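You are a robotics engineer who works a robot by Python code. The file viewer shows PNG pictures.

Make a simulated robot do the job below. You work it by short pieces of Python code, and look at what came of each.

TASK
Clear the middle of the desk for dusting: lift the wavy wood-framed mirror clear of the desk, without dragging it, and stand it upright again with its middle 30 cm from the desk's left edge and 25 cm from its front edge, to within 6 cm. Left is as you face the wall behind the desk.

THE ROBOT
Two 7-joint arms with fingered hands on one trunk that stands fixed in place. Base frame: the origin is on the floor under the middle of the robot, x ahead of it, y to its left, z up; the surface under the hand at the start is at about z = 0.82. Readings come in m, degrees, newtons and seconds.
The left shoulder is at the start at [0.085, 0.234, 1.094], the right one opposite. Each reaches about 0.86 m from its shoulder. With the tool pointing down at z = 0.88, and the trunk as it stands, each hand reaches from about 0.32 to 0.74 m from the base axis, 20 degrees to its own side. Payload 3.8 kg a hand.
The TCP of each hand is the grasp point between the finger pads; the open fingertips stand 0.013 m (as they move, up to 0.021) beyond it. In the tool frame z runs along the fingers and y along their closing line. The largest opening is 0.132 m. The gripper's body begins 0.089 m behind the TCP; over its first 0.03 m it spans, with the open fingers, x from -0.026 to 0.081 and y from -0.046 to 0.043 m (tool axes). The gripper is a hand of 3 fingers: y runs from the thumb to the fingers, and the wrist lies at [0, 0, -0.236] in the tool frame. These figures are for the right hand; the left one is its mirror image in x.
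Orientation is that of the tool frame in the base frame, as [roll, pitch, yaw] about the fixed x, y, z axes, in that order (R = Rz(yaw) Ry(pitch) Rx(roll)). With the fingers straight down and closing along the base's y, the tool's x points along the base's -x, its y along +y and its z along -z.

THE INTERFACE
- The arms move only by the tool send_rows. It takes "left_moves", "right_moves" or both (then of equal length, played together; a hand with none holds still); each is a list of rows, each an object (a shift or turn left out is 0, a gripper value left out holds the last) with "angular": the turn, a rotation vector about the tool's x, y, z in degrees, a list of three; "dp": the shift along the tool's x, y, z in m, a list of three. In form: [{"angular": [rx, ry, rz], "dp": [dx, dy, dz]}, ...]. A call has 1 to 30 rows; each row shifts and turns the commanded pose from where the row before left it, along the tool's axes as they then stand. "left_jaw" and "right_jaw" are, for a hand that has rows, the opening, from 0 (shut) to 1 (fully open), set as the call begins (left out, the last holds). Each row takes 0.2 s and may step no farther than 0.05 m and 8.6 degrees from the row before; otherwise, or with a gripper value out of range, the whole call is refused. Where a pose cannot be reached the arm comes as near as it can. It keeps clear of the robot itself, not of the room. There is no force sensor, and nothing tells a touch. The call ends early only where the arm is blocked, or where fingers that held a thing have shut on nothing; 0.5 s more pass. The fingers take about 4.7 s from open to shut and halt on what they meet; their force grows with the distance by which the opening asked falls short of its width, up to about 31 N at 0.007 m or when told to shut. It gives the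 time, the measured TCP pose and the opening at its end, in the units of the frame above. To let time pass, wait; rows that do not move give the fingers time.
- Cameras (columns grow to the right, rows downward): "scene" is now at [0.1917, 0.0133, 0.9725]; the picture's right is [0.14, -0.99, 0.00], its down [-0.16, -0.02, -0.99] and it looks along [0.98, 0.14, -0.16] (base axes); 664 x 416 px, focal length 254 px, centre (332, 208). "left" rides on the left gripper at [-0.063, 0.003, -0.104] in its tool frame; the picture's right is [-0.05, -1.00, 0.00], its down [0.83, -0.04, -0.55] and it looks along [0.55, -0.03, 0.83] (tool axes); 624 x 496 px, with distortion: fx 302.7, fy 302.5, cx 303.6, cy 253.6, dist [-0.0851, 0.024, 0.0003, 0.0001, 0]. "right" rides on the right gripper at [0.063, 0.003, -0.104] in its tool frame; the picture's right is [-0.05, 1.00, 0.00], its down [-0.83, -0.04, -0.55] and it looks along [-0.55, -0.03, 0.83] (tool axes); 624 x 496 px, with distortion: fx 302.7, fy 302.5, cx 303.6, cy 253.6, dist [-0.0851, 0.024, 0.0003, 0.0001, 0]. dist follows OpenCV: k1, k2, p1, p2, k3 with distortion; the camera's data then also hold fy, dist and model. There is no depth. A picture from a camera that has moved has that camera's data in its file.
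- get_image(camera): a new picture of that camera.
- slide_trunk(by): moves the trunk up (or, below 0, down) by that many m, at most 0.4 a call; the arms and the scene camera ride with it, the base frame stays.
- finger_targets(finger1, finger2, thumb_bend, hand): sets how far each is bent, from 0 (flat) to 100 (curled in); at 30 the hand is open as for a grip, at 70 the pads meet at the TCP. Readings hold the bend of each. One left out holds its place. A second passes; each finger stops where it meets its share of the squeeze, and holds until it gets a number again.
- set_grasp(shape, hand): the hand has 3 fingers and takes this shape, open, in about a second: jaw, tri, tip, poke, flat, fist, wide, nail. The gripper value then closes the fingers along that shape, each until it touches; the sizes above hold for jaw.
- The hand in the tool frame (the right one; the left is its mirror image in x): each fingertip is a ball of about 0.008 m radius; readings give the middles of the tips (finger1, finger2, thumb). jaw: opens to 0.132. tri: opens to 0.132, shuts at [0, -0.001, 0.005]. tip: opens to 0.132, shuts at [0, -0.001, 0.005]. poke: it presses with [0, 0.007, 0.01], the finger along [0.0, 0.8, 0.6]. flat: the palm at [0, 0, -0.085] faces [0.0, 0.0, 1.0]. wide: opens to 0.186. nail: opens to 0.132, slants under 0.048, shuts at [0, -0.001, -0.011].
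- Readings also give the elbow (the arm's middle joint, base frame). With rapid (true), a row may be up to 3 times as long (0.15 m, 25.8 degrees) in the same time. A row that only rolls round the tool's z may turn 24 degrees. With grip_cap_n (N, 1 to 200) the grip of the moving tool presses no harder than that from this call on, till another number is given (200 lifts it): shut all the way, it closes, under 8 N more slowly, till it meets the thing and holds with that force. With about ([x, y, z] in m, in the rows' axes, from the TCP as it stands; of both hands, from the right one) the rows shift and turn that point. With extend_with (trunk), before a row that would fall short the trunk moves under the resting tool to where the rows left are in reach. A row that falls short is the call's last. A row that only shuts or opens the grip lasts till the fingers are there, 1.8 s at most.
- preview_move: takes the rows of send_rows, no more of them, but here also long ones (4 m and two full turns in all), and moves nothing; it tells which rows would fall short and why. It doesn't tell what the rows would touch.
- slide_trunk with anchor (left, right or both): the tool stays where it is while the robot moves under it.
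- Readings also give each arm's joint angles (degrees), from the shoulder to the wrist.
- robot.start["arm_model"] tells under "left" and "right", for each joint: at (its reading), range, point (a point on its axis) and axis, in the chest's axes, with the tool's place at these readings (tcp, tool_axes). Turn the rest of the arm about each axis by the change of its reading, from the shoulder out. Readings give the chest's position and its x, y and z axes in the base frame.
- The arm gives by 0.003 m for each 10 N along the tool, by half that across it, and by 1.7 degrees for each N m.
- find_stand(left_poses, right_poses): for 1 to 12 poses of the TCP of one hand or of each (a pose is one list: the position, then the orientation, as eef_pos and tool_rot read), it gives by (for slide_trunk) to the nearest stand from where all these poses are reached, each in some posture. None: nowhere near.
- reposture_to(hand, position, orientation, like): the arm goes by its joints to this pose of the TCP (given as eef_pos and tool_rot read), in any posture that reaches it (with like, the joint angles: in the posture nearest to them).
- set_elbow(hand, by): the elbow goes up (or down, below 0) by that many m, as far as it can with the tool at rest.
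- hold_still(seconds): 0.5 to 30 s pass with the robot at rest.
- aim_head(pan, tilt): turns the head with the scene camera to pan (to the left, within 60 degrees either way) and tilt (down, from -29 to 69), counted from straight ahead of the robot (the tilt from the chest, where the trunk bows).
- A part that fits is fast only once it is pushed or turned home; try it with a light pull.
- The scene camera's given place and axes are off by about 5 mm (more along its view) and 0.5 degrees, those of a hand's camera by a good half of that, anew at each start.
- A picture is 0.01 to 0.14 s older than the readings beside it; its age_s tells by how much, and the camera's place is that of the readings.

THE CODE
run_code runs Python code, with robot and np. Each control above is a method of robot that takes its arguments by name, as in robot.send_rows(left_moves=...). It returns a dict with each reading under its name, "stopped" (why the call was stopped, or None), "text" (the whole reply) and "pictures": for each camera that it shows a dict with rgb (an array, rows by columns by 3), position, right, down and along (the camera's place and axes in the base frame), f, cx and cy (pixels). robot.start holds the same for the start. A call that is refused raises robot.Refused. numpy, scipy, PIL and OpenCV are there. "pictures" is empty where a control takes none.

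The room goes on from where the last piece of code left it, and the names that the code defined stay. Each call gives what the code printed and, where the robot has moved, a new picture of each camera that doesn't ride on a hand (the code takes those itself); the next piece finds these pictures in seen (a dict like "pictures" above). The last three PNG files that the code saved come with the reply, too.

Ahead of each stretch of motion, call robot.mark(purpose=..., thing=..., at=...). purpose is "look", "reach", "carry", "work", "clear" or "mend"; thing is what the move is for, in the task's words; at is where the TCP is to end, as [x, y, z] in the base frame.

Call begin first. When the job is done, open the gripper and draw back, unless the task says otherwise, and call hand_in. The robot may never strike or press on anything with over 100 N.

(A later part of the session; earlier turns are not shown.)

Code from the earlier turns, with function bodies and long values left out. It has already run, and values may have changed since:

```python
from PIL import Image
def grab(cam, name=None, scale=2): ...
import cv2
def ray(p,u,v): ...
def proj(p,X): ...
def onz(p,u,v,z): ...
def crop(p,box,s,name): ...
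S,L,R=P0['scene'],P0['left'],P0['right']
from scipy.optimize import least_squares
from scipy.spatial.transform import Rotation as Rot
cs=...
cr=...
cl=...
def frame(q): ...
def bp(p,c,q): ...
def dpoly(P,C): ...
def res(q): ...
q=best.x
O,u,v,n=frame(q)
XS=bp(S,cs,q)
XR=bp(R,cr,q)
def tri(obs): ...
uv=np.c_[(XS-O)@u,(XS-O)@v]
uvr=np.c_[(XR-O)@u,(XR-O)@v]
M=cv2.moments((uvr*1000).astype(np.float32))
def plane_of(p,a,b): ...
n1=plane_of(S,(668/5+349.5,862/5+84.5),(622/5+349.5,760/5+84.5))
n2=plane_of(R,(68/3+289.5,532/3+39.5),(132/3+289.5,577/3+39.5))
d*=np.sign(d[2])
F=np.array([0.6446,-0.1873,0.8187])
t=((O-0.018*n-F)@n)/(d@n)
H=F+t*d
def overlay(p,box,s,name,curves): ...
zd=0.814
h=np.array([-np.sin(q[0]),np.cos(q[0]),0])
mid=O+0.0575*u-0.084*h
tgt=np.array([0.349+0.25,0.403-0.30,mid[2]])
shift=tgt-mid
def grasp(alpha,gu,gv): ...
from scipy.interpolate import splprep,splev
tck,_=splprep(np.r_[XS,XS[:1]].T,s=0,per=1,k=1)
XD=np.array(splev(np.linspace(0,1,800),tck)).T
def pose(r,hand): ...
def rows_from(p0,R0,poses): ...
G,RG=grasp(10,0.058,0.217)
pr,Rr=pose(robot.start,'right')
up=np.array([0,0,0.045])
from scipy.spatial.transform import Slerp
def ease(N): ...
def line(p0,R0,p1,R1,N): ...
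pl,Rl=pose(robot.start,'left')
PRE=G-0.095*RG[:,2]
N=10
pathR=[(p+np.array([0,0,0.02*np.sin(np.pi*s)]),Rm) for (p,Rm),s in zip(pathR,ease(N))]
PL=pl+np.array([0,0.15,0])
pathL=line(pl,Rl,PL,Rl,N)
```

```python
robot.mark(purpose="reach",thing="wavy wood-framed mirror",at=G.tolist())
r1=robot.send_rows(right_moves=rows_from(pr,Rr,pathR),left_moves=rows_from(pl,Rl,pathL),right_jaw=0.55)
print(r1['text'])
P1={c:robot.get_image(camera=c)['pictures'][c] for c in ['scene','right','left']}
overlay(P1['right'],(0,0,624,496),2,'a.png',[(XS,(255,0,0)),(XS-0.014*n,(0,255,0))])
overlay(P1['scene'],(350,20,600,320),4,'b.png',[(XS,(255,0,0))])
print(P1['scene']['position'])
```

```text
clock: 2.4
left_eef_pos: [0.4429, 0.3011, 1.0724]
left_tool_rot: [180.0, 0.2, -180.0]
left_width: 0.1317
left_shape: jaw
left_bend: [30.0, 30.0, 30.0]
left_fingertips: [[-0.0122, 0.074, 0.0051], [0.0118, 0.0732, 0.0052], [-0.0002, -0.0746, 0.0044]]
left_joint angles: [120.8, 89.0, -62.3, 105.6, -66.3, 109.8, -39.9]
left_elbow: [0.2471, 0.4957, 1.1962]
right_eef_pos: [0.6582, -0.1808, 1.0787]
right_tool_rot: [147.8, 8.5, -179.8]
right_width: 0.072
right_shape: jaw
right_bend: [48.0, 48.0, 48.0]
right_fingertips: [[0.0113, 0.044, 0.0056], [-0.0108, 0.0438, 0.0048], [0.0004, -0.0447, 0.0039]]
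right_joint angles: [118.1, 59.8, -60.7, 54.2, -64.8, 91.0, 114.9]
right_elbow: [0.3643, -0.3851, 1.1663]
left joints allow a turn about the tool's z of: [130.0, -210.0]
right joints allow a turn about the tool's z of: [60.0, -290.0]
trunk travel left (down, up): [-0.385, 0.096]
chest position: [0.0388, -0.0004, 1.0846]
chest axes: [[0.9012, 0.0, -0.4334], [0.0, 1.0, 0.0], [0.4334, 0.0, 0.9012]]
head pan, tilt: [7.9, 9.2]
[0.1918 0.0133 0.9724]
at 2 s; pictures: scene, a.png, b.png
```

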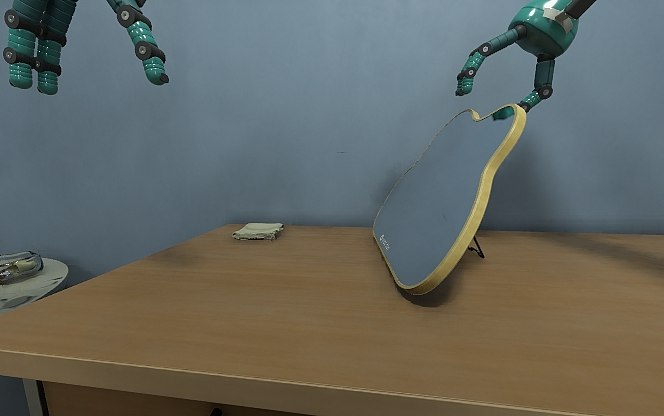

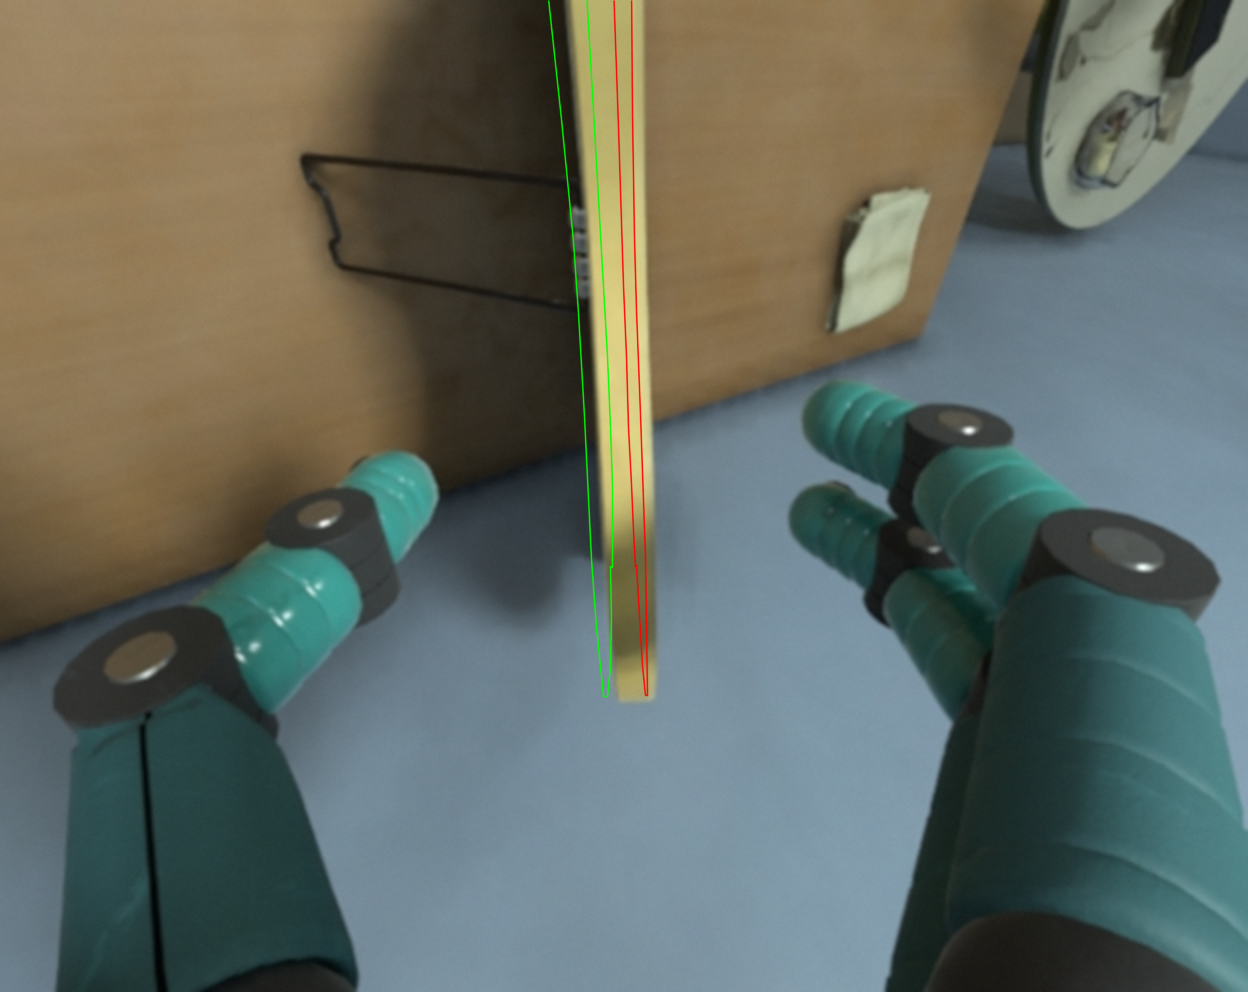

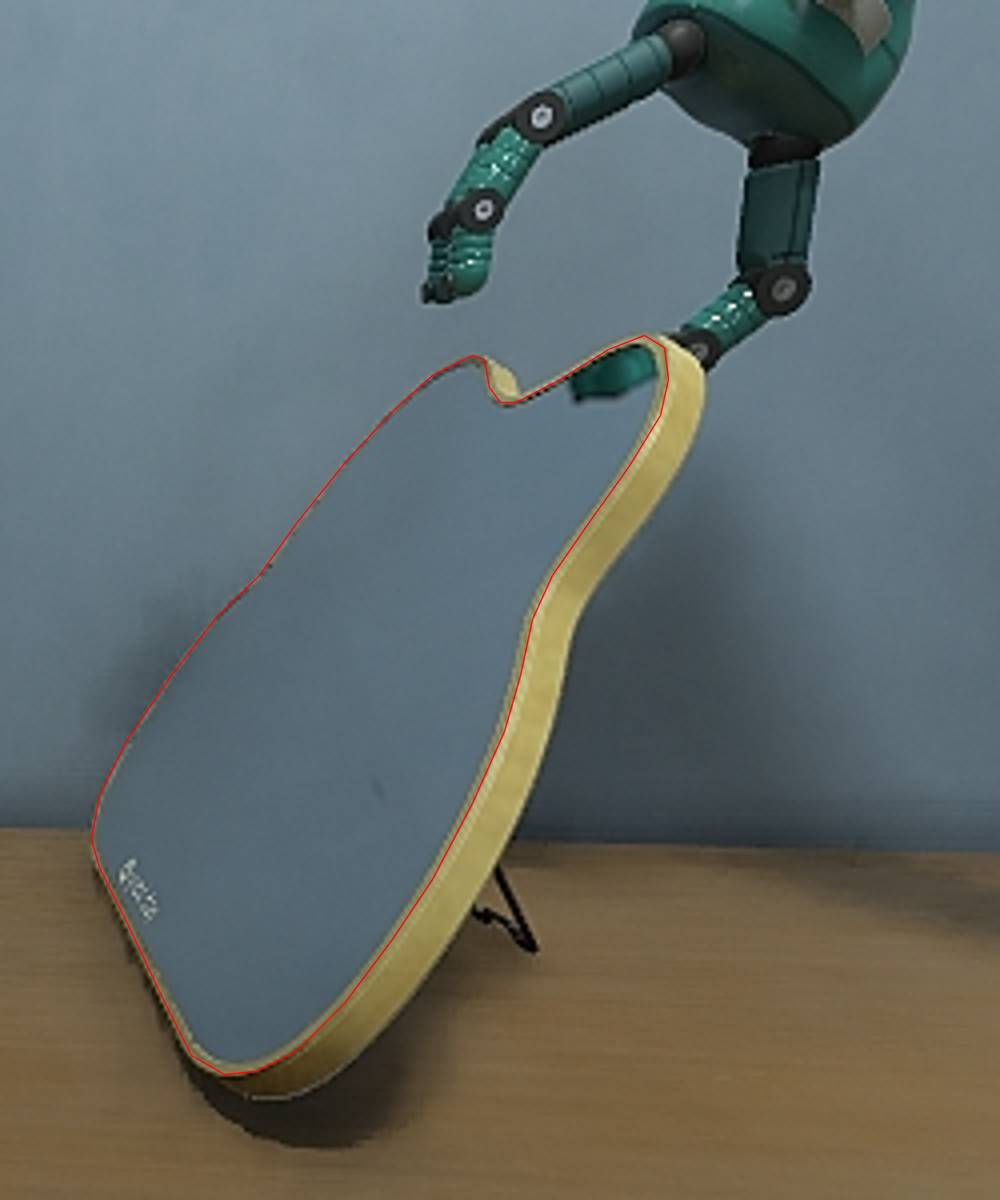

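```python
p1,R1=pose(r1,'right')
def ontoolx(p,uu,vv,x,pp,RR):
    o,d=ray(p,uu,vv);o=RR.T@(o-pp);d=RR.T@d
    return o+d*(x-o[0])/d[0]
for nm,a,b,x in [('f base',682,48,0.02),('f2',542,117,0.022),('f3',484,210,0.021),('ftip',467,273,0.012),('t base',785,150,0.0),('t2',784,289,0.01),('t3',700,352,0.01),('palm',735,128,-0.02),('palm front',748,75,0.028)]:
    print(nm,ontoolx(P1['scene'],a/4+349.5,b/4+19.5,x,p1,R1))
print('tri')
for nm,s,rr in [('f2',(542,117),(1126,548)),('f3',(484,210),(959,422)),('t2',(784,289),(140,657)),('t3',(700,352),(320,514))]:
    X,e=tri([(P1['scene'],s[0]/4+349.5,s[1]/4+19.5),(P1['right'],rr[0]/2-.5,rr[1]/2-.5)]);print(nm,R1.T@(X-p1),e)
print('hand cam 48 / 30')
for nm,a,b,x in [('f2',(1126,548),(1138,551),0.023),('f3',(959,422),(1060,426),0.022),('t2',(140,657),(163,648),0.012),('t3',(320,514),(202,518),0.011)]:
    print(nm,ontoolx(P1['right'],a[0]/2-.5,a[1]/2-.5,x,p1,R1),ontoolx(R,b[0]/2-.5,b[1]/2-.5,x,pr,Rr))
print('tips proj',(proj(P1['right'],np.array(r1['right_fingertips'])@R1.T+p1)+.5)*2)
print('feet',[onz(P1['right'],a/2-.5,b/2-.5,0.816) for a,b in [(304,158),(339,266)]])
for a,b in [((304,158),(68,532)),((339,266),(78,618))]:
    X,e=tri([(P1['right'],a[0]/2-.5,a[1]/2-.5),(R,b[0]/3+289.5,b[1]/3+39.5)]);print(X,(X-O)@u,e)
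print('cloth',[onz(P1['right'],a/2-.5,b/2-.5,0.816) for a,b in [(845,220),(828,330),(868,198)]])
print('desk',[onz(P1['right'],a/2-.5,b/2-.5,0.814) for a,b in [(918,337),(1043,0),(660,420),(10,640)]])
crop(P1['right'],(150,170,480,300),4,'a.png');crop(P1['left'],(0,0,624,496),2,'b.png')
```

```text
f base [ 0.02    0.0326 -0.0845]
f2 [ 0.022   0.0599 -0.044 ]
f3 [ 0.021   0.0572 -0.0104]
ftip [0.012  0.0465 0.0072]
t base [ 0.     -0.0275 -0.0865]
t2 [ 0.01   -0.0575 -0.0467]
t3 [ 0.01   -0.0476 -0.0148]
palm [-0.02   -0.0134 -0.0926]
palm front [ 0.028   0.01   -0.0848]
tri
f2 [ 0.0156  0.0608 -0.0487] [array([-0.1025, -2.2819]), array([-14.5954,  -3.327 ])]
f3 [ 0.0154  0.058  -0.0134] [array([-0.469 , -1.4015]), array([-6.7793, -1.2539])]
t2 [ 0.0034 -0.0627 -0.0508] [array([ 1.9909, -0.0786]), array([10.4106,  0.1549])]
t3 [ 0.0037 -0.0515 -0.0172] [array([0.8655, 0.1436]), array([3.5099, 0.5952])]
hand cam 48 / 30
f2 [ 0.023   0.0536 -0.0593] [ 0.023   0.0539 -0.0576]
f3 [ 0.022   0.0516 -0.0276] [ 0.022   0.0649 -0.0276]
t2 [ 0.012  -0.0559 -0.0588] [ 0.012  -0.0551 -0.055 ]
t3 [ 0.011  -0.0461 -0.0279] [ 0.011  -0.0681 -0.0249]
tips proj [[828.6452 399.3624]
 [814.229  494.4792]
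 [400.6128 470.3343]]
feet [array([ 0.6417, -0.1869,  0.816 ]), array([ 0.6942, -0.1824,  0.816 ])]
[ 0.6401 -0.1878  0.8272] 0.023607353298003824 [array([0.8321, 0.2113]), array([-0.4467, -0.223 ])]
[ 0.6922 -0.1836  0.8216] 0.07594462140237872 [array([-0.3745, -0.1536]), array([0.2457, 0.0766])]
cloth [array([0.7175, 0.2245, 0.816 ]), array([0.8211, 0.2412, 0.816 ]), array([0.7016, 0.2481, 0.816 ])]
desk [array([0.8651, 0.4144, 0.814 ]), array([0.5569, 0.4183, 0.814 ]), array([0.8643, 0.0463, 0.814 ]), array([ 0.8642, -0.4139,  0.814 ])]
at 2 s; pictures: a.png, b.png
```

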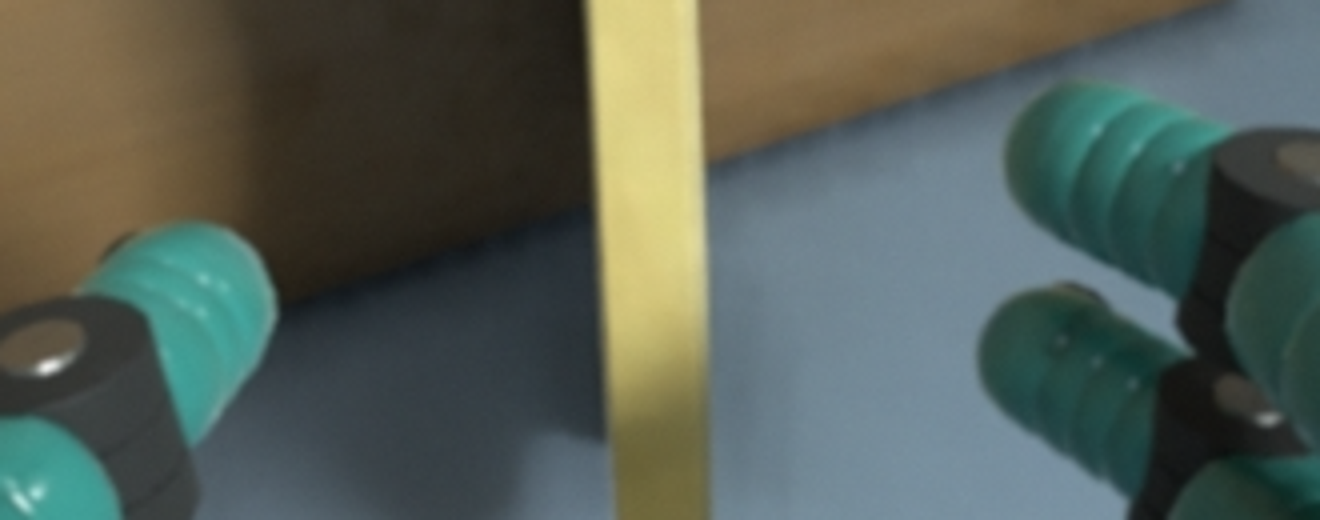

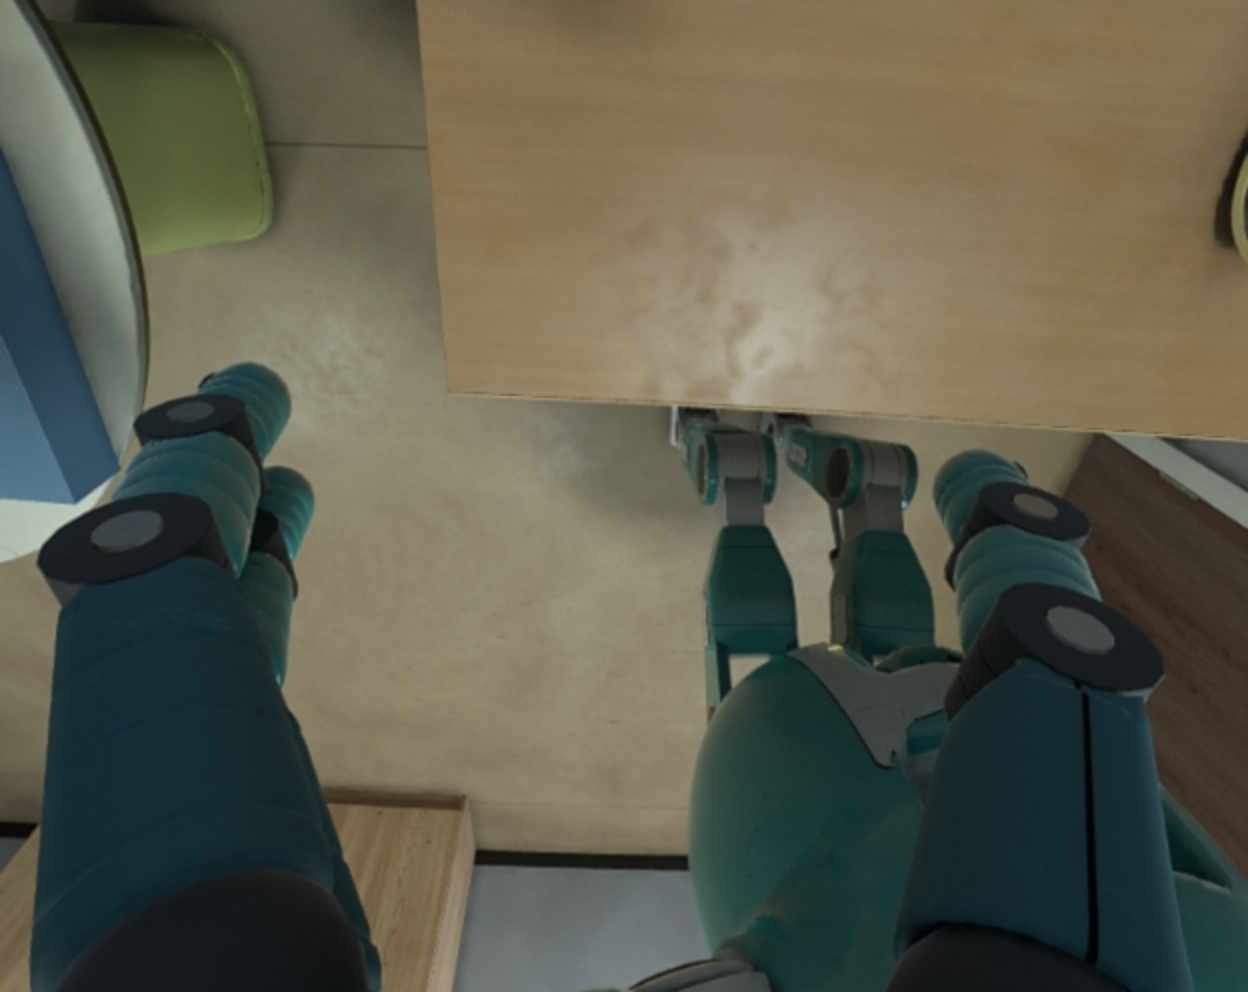

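```python
def adj(p,e):
    A=np.c_[p['right'],p['down'],p['along']]
    A2=A@Rot.from_rotvec(e[3:]).as_matrix()
    d=dict(p);d['position']=p['position']+A@e[:3];d['right'],d['down'],d['along']=A2.T
    return d
def h2(l): return np.array(l,float)/2-0.5
def dline(p,A,B,pts):
    nn=np.cross(A-p['position'],B-p['position']);nn/=np.linalg.norm(nn)
    return np.array([ray(p,*t)[1]@nn*p['f'] for t in pts])
def unpack(x):
    return x[:3],x[3],x[4:9],x[9:15],x[15:21],x[21:27],x[27:31]
def resb(x):
    qq,th,(dz,fx,ly,bx,dyaw),eS,eR,eL,ft=unpack(x)
    s=adj(S,eS);r0=adj(R,eR);r1_=adj(P1['right'],eR);l0=adj(L,eL);l1=adj(P1['left'],eL)
    O,u,v,n=frame(qq);X=bp(s,cs,qq)
    out=[dpoly(proj(r0,X),cr)/2,dpoly(cr,proj(r0,X))/2,dpoly(cl,proj(l0,X))/1.5,dpoly(h2([(1231,215)]),proj(l1,X))]
    top=X[8:20]
    out.append(dpoly(h2([(644,5),(647,250),(654,470),(657,620)]),proj(r1_,top)))
    out.append(dpoly(h2([(568,5),(589,250),(601,470),(611,620)]),proj(r1_,top-th*n)))
    out.append((X[[34,35,36]][:,2]-th*n[2]-dz)/0.002)
    c,sn=np.cos(dyaw),np.sin(dyaw);ex=np.array([c,sn,0]);ey=np.array([-sn,c,0])
    FL=np.array([fx,ly,dz]);BL=FL+ex*(bx-fx)
    out+= [dline(s,FL,FL-ey,h2([(0,700),(600,765),(1140,828)]))/1.5,dline(l0,FL,FL-ey,h2([(295,387),(700,404),(1240,440)])),dline(l1,FL,FL-ey,h2([(448,393),(800,412),(1240,440)])),
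      dline(s,FL,BL,h2([(0,632),(230,540),(456,449)])),dline(l0,FL,BL,h2([(104,0),(173,237),(212,370)])),dline(l1,FL,BL,h2([(417,0),(428,148),(448,390)])),dline(r1_,FL,BL,h2([(918,337),(1043,0)])),
      dline(s,BL,BL-ey,h2([(456,449),(700,454),(1320,470)])),dline(r0,BL,BL-ey,h2([(30,660),(600,647),(900,633),(1240,618)])),dline(r1_,BL,BL-ey,h2([(918,337),(660,420),(10,640)]))]
    F1=np.r_[ft[:2],dz+0.002];F2=np.r_[ft[2:],dz+0.002]
    out+=[proj(s,F1)[0]-[666/5+349.5,860/5+84.5],proj(r0,F1)[0]-[68/3+289.5,532/3+39.5],proj(r1_,F1)[0]-h2((304,158)),(proj(r0,F2)[0]-[78/3+289.5,618/3+39.5])/2,proj(r1_,F2)[0]-h2((339,266))]
    out.append((proj(r1_,np.array(r1['right_fingertips'])@R1.T+p1)-h2([(840,416),(823,516),(402,487)])).ravel()/4)
    out.append((proj(s,np.array(r1['right_fingertips'][0])@R1.T+p1)[0]-[467/4+349.5,273/4+19.5]))
    out.append((proj(s,np.array(robot.start['left_fingertips'])@Rl.T+pl)-h2([(331,160),(295,144),(598,137)])).ravel()/1.5)
    out.append((proj(s,np.array(robot.start['right_fingertips'])@Rr.T+pr)-h2([(991,85),(970,105),(1301,72)])).ravel()/1.5)
    for e,a,b in [(eS,0.005,0.5),(eR,0.003,0.3),(eL,0.003,0.3)]:
        out+=[e[:3]/np.array([a,a,1.5*a]),e[3:]/np.radians(b)]
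    return np.concatenate(out)
x0=np.r_[q,0.014,0.815,0.349,0.403,0.865,0,np.zeros(18),0.642,-0.187,0.694,-0.183]
sol=least_squares(resb,x0,loss='soft_l1',x_scale=0.003)
qq,th,dk,eS,eR,eL,ft=unpack(sol.x)
print(np.degrees(qq[:2]),qq[2],'th',th,'desk',dk,'\n',eS,eR,eL,ft,'rms',np.sqrt((resb(sol.x)**2).mean()))
O2,u2,v2,n2=frame(qq);X2=bp(adj(S,eS),cs,qq);X2r=bp(adj(R,eR),cr,qq)
img=np.full((800,1100,3),255,np.uint8)
for X,c in [(X2,(255,0,0)),(X2r,(0,150,0)),(bp(adj(L,eL),cl,qq),(0,0,255))]:
    uv=np.c_[(X-O2)@u2,(X-O2)@v2];M=cv2.moments((uv*1000).astype(np.float32));print('centroid',M['m10']/M['m00'],M['m01']/M['m00'],uv.min(0),uv.max(0))
    cv2.polylines(img,[np.c_[400+uv[:,0]*2000,700-uv[:,1]*2000].astype(np.int32)],False,c,2)
Image.fromarray(img).save('a.png')
print('old G in new frame',(G-O2)@np.c_[u2,v2,n2],'feet u',(np.r_[ft[:2],.82]-O2)@u2,(np.r_[ft[2:],.82]-O2)@u2)
```

```text
[ 5.9395 31.8272] -0.01585910363765445 th 0.012426045927623228 desk [0.8206 0.3509 0.3983 0.8561 0.0018] 
 [ 0.0047 -0.0007  0.0002  0.0086 -0.0023  0.0041] [-0.0013 -0.0027  0.0022 -0.0016  0.0024 -0.0037] [-0.0013 -0.0006  0.0011 -0.0019  0.0025 -0.0042] [ 0.6407 -0.1876  0.6915 -0.1832] rms 0.5760819025116865
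centroid 53.06238548646692 138.62077177709904 [-0.15    0.0097] [0.2575 0.3064]
centroid 53.66019704758225 135.6986074304971 [-0.15    0.0032] [0.258  0.3082]
centroid -105.6229549539587 59.108528244241796 [-0.1507  0.0095] [-0.0323  0.1385]
old G in new frame [ 0.057   0.217  -0.0079] feet u 0.022745685505364075 0.07367494812392876
at 2 s; pictures: a.png
```

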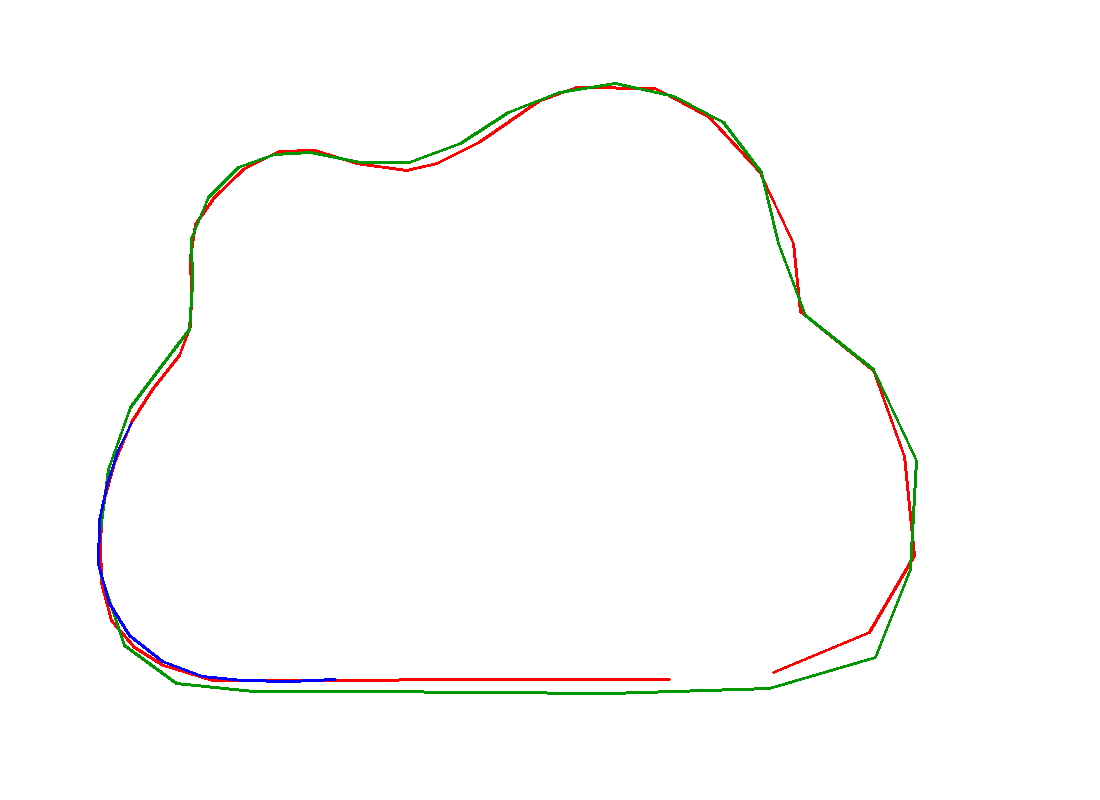

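```python
O,u,v,n=O2,u2,v2,n2;h=np.array([-np.sin(qq[0]),np.cos(qq[0]),0]);B=np.c_[u,v,n]
c1=adj(P1['right'],eR)
for (a,b),uu in [((578,185),0.023),((580,308),0.074)]:
    o,d=ray(c1,a/2-.5,b/2-.5);X=o+d*(uu-(o-O)@u)/(d@u);print('hinge',(X-O)@B)
def dense(X):
    tck,_=splprep(np.r_[X,X[:1]].T,s=0,per=1,k=1);return np.array(splev(np.linspace(0,1,800),tck)).T
XD=np.r_[dense(X2),dense(X2r)]
def grasp(alpha,beta,gu,gv):
    a=np.radians(alpha);z=-v*np.cos(a)+u*np.sin(a);Rm=np.c_[np.cross(n,z),n,z]
    return O+gu*u+gv*v-0.0068*n, Rot.from_rotvec(u*np.radians(beta)).as_matrix()@Rm
G,RG=grasp(9,9,0.052,0.214)
print(G,RG[:,2]@B)
T=(XD-G)@RG
for lo,hi in [(-0.028,-0.02),(-0.016,-0.008),(0.008,0.016),(0.03,0.09)]:
    m=(T[:,0]>lo)&(T[:,0]<hi);print(T[m][T[m,2].argmin()])
mid=O+0.054*u-0.086*h; tgt=np.array([0.351+0.25,0.399-0.30,mid[2]]);print(mid,tgt)
RZ=Rot.from_euler('z',-qq[0]).as_matrix()
GT=tgt+RZ@(G-mid);RT=RZ@RG
print(GT,((X2-mid)@RZ.T+tgt)[[0,1,2,30,33,34,37]])
print(robot.preview_move(right_moves=rows_from(p1,R1,[(G,RG),(G+up,RG),(GT+up,RT),(GT,RT),(GT+0.13*RZ@v,RT)]))['text'])
```

```text
hinge [ 0.023   0.1706 -0.0184]
hinge [ 0.074   0.1612 -0.0221]
[ 0.664  -0.1285  0.9982] [ 0.1564 -0.9755  0.1545]
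[-0.028   0.02   -0.0795]
[-0.0147  0.0192 -0.0766]
[ 0.0086  0.017  -0.0662]
[ 0.0893  0.0162 -0.0735]
[ 0.6626 -0.0958  0.82  ] [0.601 0.099 0.82 ]
[0.599  0.0664 0.9982] [[0.7336 0.1778 0.8316]
 [0.782  0.1672 0.8486]
 [0.8045 0.1469 0.8813]
 [0.3976 0.1544 0.8693]
 [0.4287 0.176  0.8345]
 [0.4535 0.1798 0.8285]
 [0.6818 0.1797 0.8286]]
every row is in reach
right fingertips at the last pose, as now bent (base frame): [[0.588, 0.034, 1.135], [0.611, 0.032, 1.138], [0.599, -0.035, 1.078]]
at 2 s; pictures: scene
```

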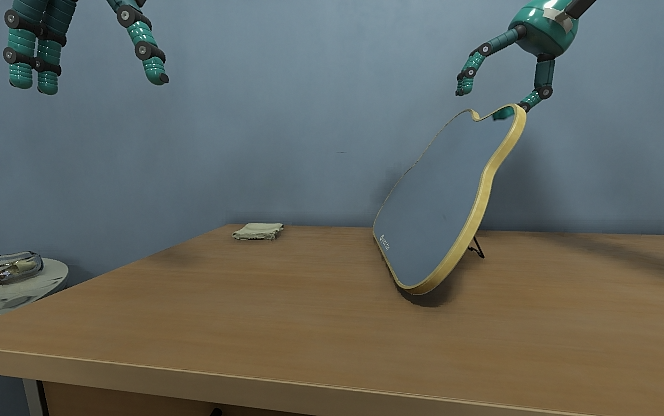

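```python
G,RG=grasp(9,9,0.052,0.215)
cmd=(PRE,pathR[-1][1])
robot.mark(purpose="reach",thing="wavy wood-framed mirror",at=G.tolist())
r2=robot.send_rows(right_moves=rows_from(*cmd,line(*cmd,G,RG,8)),right_jaw=0.25);cmd=(G,RG)
def show(r):
    print(r['stopped'],{k:r[k] for k in r if k.startswith('right') or k=='clock'})
show(r2);print(G,Rot.from_matrix(RG).as_euler('xyz',degrees=True))
P2={c:robot.get_image(camera=c)['pictures'][c] for c in ['scene','right']}
crop(P2['right'],(0,0,624,496),2,'a.png')
overlay(adj(P2['scene'],eS),(350,20,600,320),4,'b.png',[(X2,(255,0,0))])
```

```text
None {'clock': 4.4, 'right_eef_pos': [0.6636, -0.1288, 0.9996], 'right_tool_rot': [139.0, 7.0, -179.9], 'right_width': 0.0325, 'right_shape': 'jaw', 'right_bend': [60.0, 60.0, 60.0], 'right_fingertips': [[0.0123, 0.0259, 0.005], [-0.012, 0.0248, 0.0048], [0.0007, -0.0251, 0.0039]], 'right_joint angles': [106.7, 57.2, -58.1, 60.2, -60.9, 78.7, 114.5], 'right_elbow': [0.367, -0.3886, 1.1095], "right joints allow a turn about the tool's z of": [60.0, -290.0]}
[ 0.6641 -0.129   0.9991] [ 138.8213    6.7981 -179.9723]
at 4 s; pictures: scene, a.png, b.png
```

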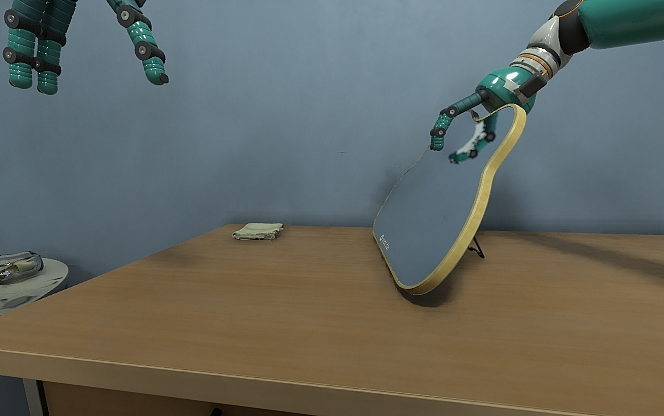

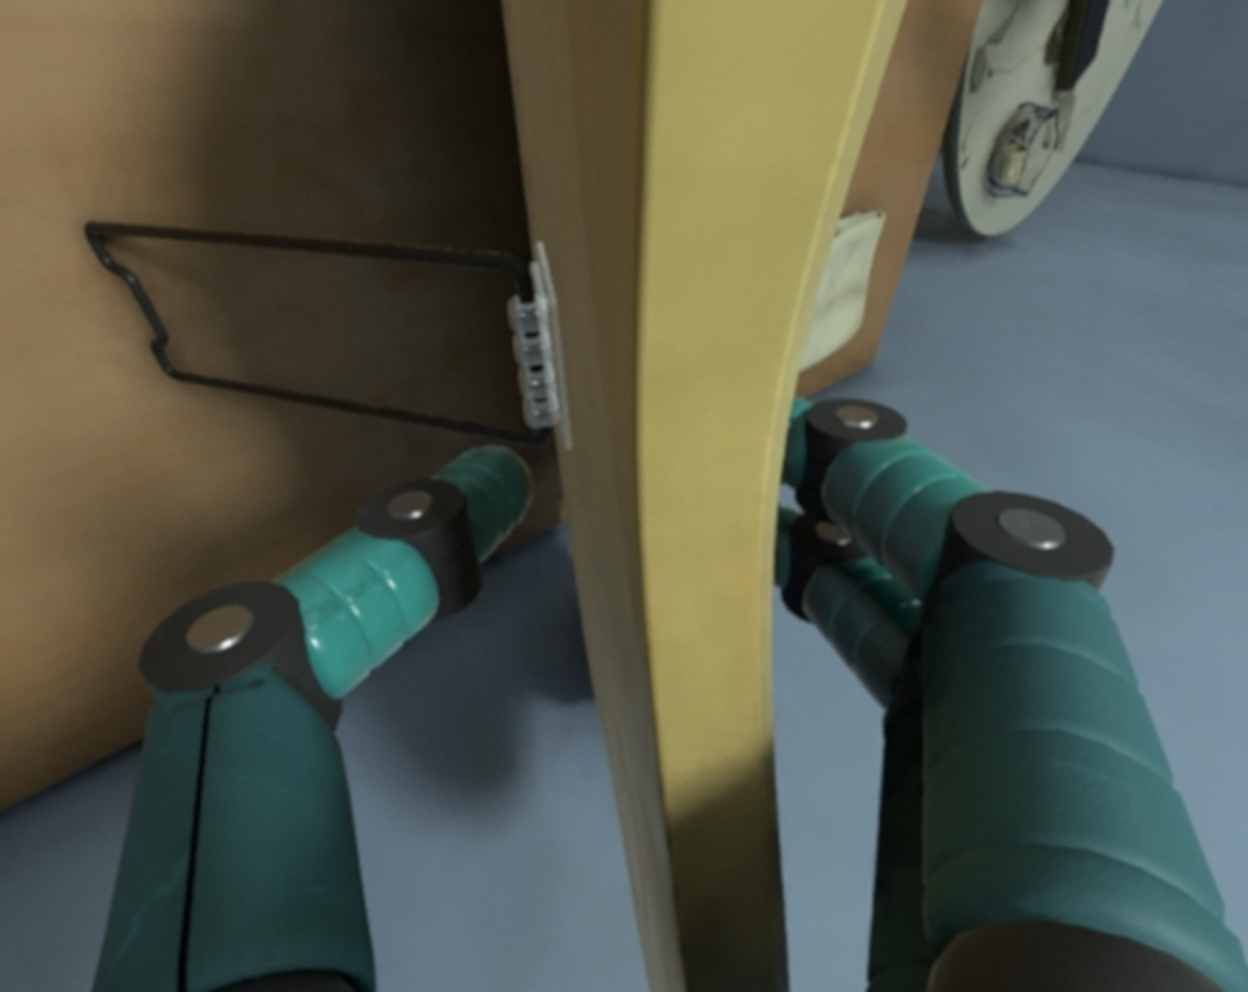

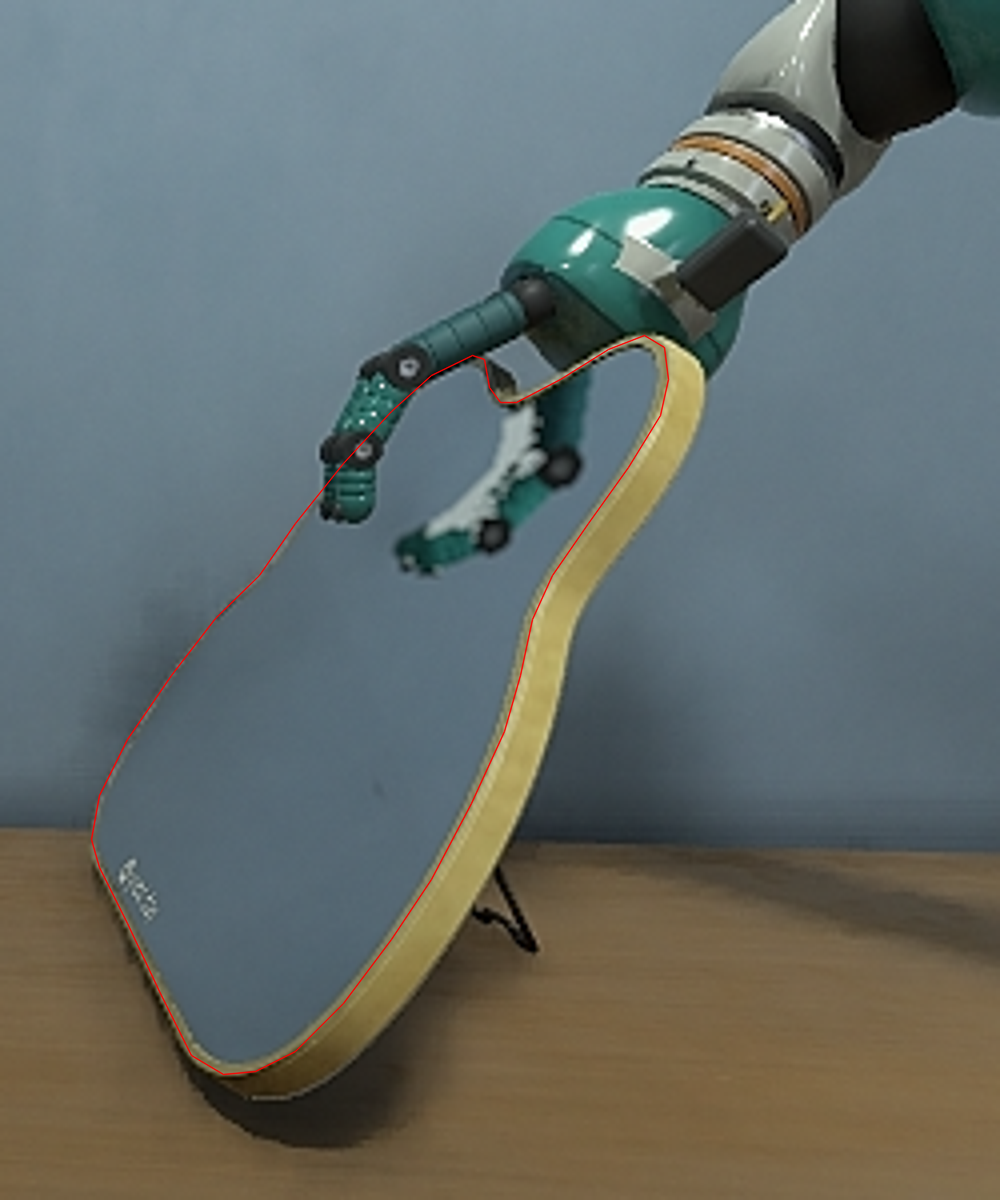

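```python
G,RG=grasp(9,13,0.052,0.215)
robot.mark(purpose="reach",thing="wavy wood-framed mirror",at=G.tolist())
rows=rows_from(*cmd,line(*cmd,G,RG,2))+[{'dp':[0,0,0]}]*3
r3=robot.send_rows(right_moves=rows,right_jaw=0.0);cmd=(G,RG)
show(r3);print(G,Rot.from_matrix(RG).as_euler('xyz',degrees=True))
P3={c:robot.get_image(camera=c)['pictures'][c] for c in ['scene','right']}
crop(P3['right'],(0,0,624,496),2,'a.png')
overlay(adj(P3['scene'],eS),(350,20,600,320),4,'b.png',[(X2,(255,0,0))])
```

```text
None {'clock': 5.9, 'right_eef_pos': [0.6637, -0.1292, 0.9995], 'right_tool_rot': [134.9, 6.2, 179.5], 'right_width': 0.0072, 'right_shape': 'jaw', 'right_bend': [68.0, 68.0, 67.0], 'right_fingertips': [[0.0129, 0.0113, 0.0049], [-0.0122, 0.0119, 0.0045], [0.0001, -0.0125, 0.0041]], 'right_joint angles': [104.6, 57.4, -56.2, 59.5, -58.1, 78.0, 112.9], 'right_elbow': [0.368, -0.3911, 1.0999], "right joints allow a turn about the tool's z of": [60.0, -290.0]}
[ 0.6641 -0.129   0.9991] [134.8179   6.37   179.5685]
at 6 s; pictures: scene, a.png, b.png
```

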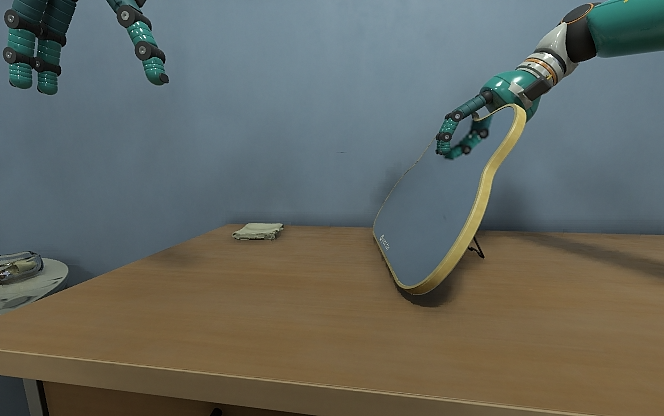

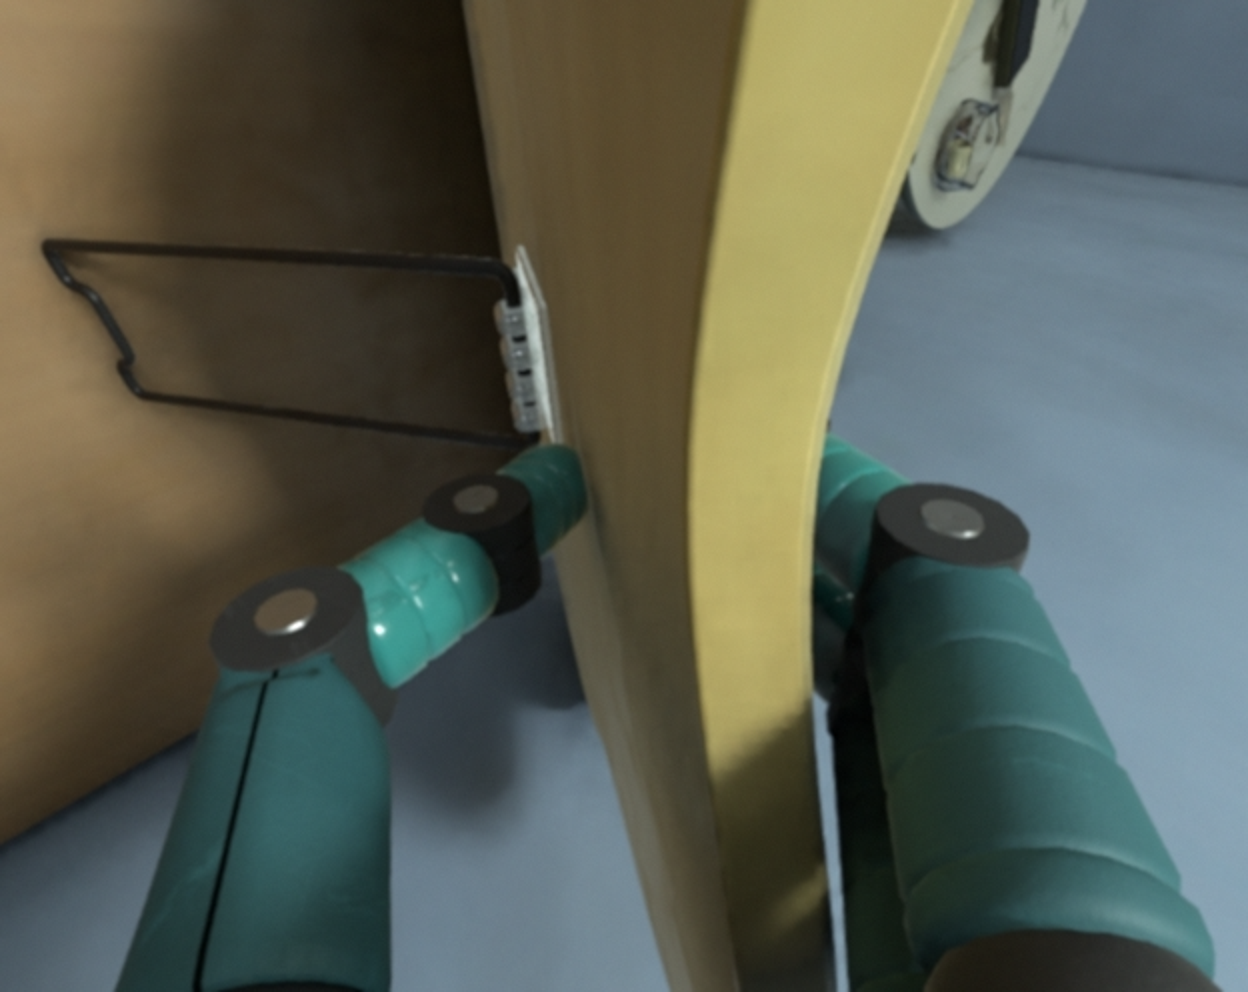

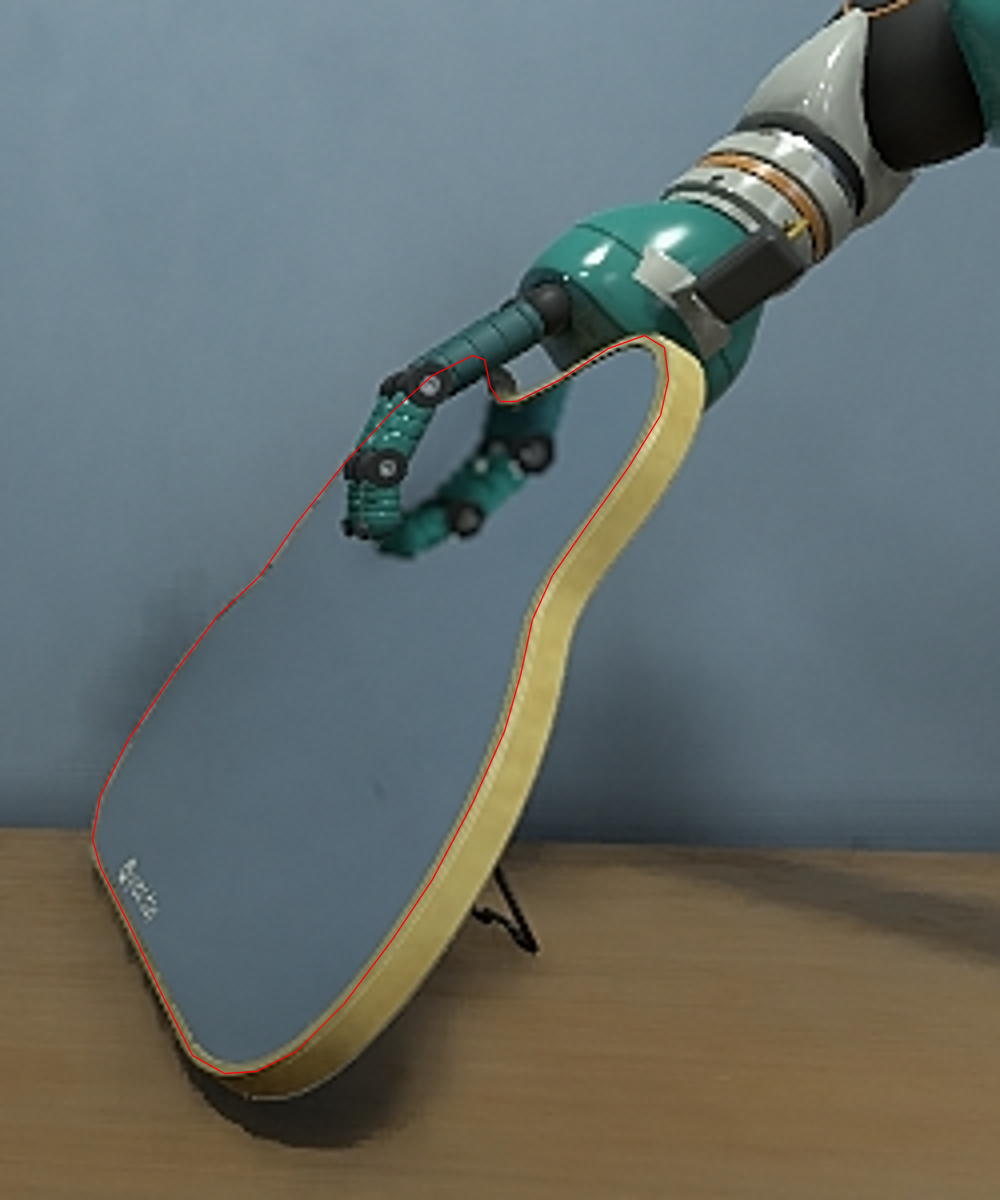

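```python
G1,RG1=grasp(9,14.2,0.052,0.215);G1=G1+[0,0,0.022]
GT=tgt+RZ@(G-mid)
robot.mark(purpose="carry",thing="wavy wood-framed mirror",at=GT.tolist())
ps=[(G+[0,0,z],grasp(9,b,0,0)[1]) for z,b in [(0.002,13.6),(0.006,14.2),(0.012,14.2),(0.018,14.2),(0.022,14.2)]]
r4=robot.send_rows(right_moves=rows_from(*cmd,ps));cmd=ps[-1]
show(r4);print(cmd[0],Rot.from_matrix(cmd[1]).as_euler('xyz',degrees=True))
P4={c:robot.get_image(camera=c)['pictures'][c] for c in ['scene','right']}
crop(P4['right'],(0,0,624,496),2,'a.png')
p3,R3=pose(r3,'right');p4,R4=pose(r4,'right')
def carried(X,r):
    p,Rm=pose(r,'right');return (X-p3)@R3@Rm.T+p
overlay(adj(P4['scene'],eS),(350,20,600,320),4,'b.png',[(carried(X2,r4),(255,0,0))])
```

```text
None {'clock': 7.4, 'right_eef_pos': [0.6633, -0.1306, 1.0209], 'right_tool_rot': [133.9, 6.2, 179.5], 'right_width': 0.0072, 'right_shape': 'jaw', 'right_bend': [69.0, 68.0, 67.0], 'right_fingertips': [[0.0121, 0.0101, 0.0053], [-0.012, 0.011, 0.0056], [0.0001, -0.0125, 0.0041]], 'right_joint angles': [106.4, 57.4, -55.6, 58.0, -57.2, 79.9, 113.4], 'right_elbow': [0.3655, -0.3898, 1.1137], "right joints allow a turn about the tool's z of": [60.0, -290.0]}
[ 0.6641 -0.129   1.0211] [133.6182   6.2355 179.4368]
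at 7 s; pictures: scene, a.png, b.png
```

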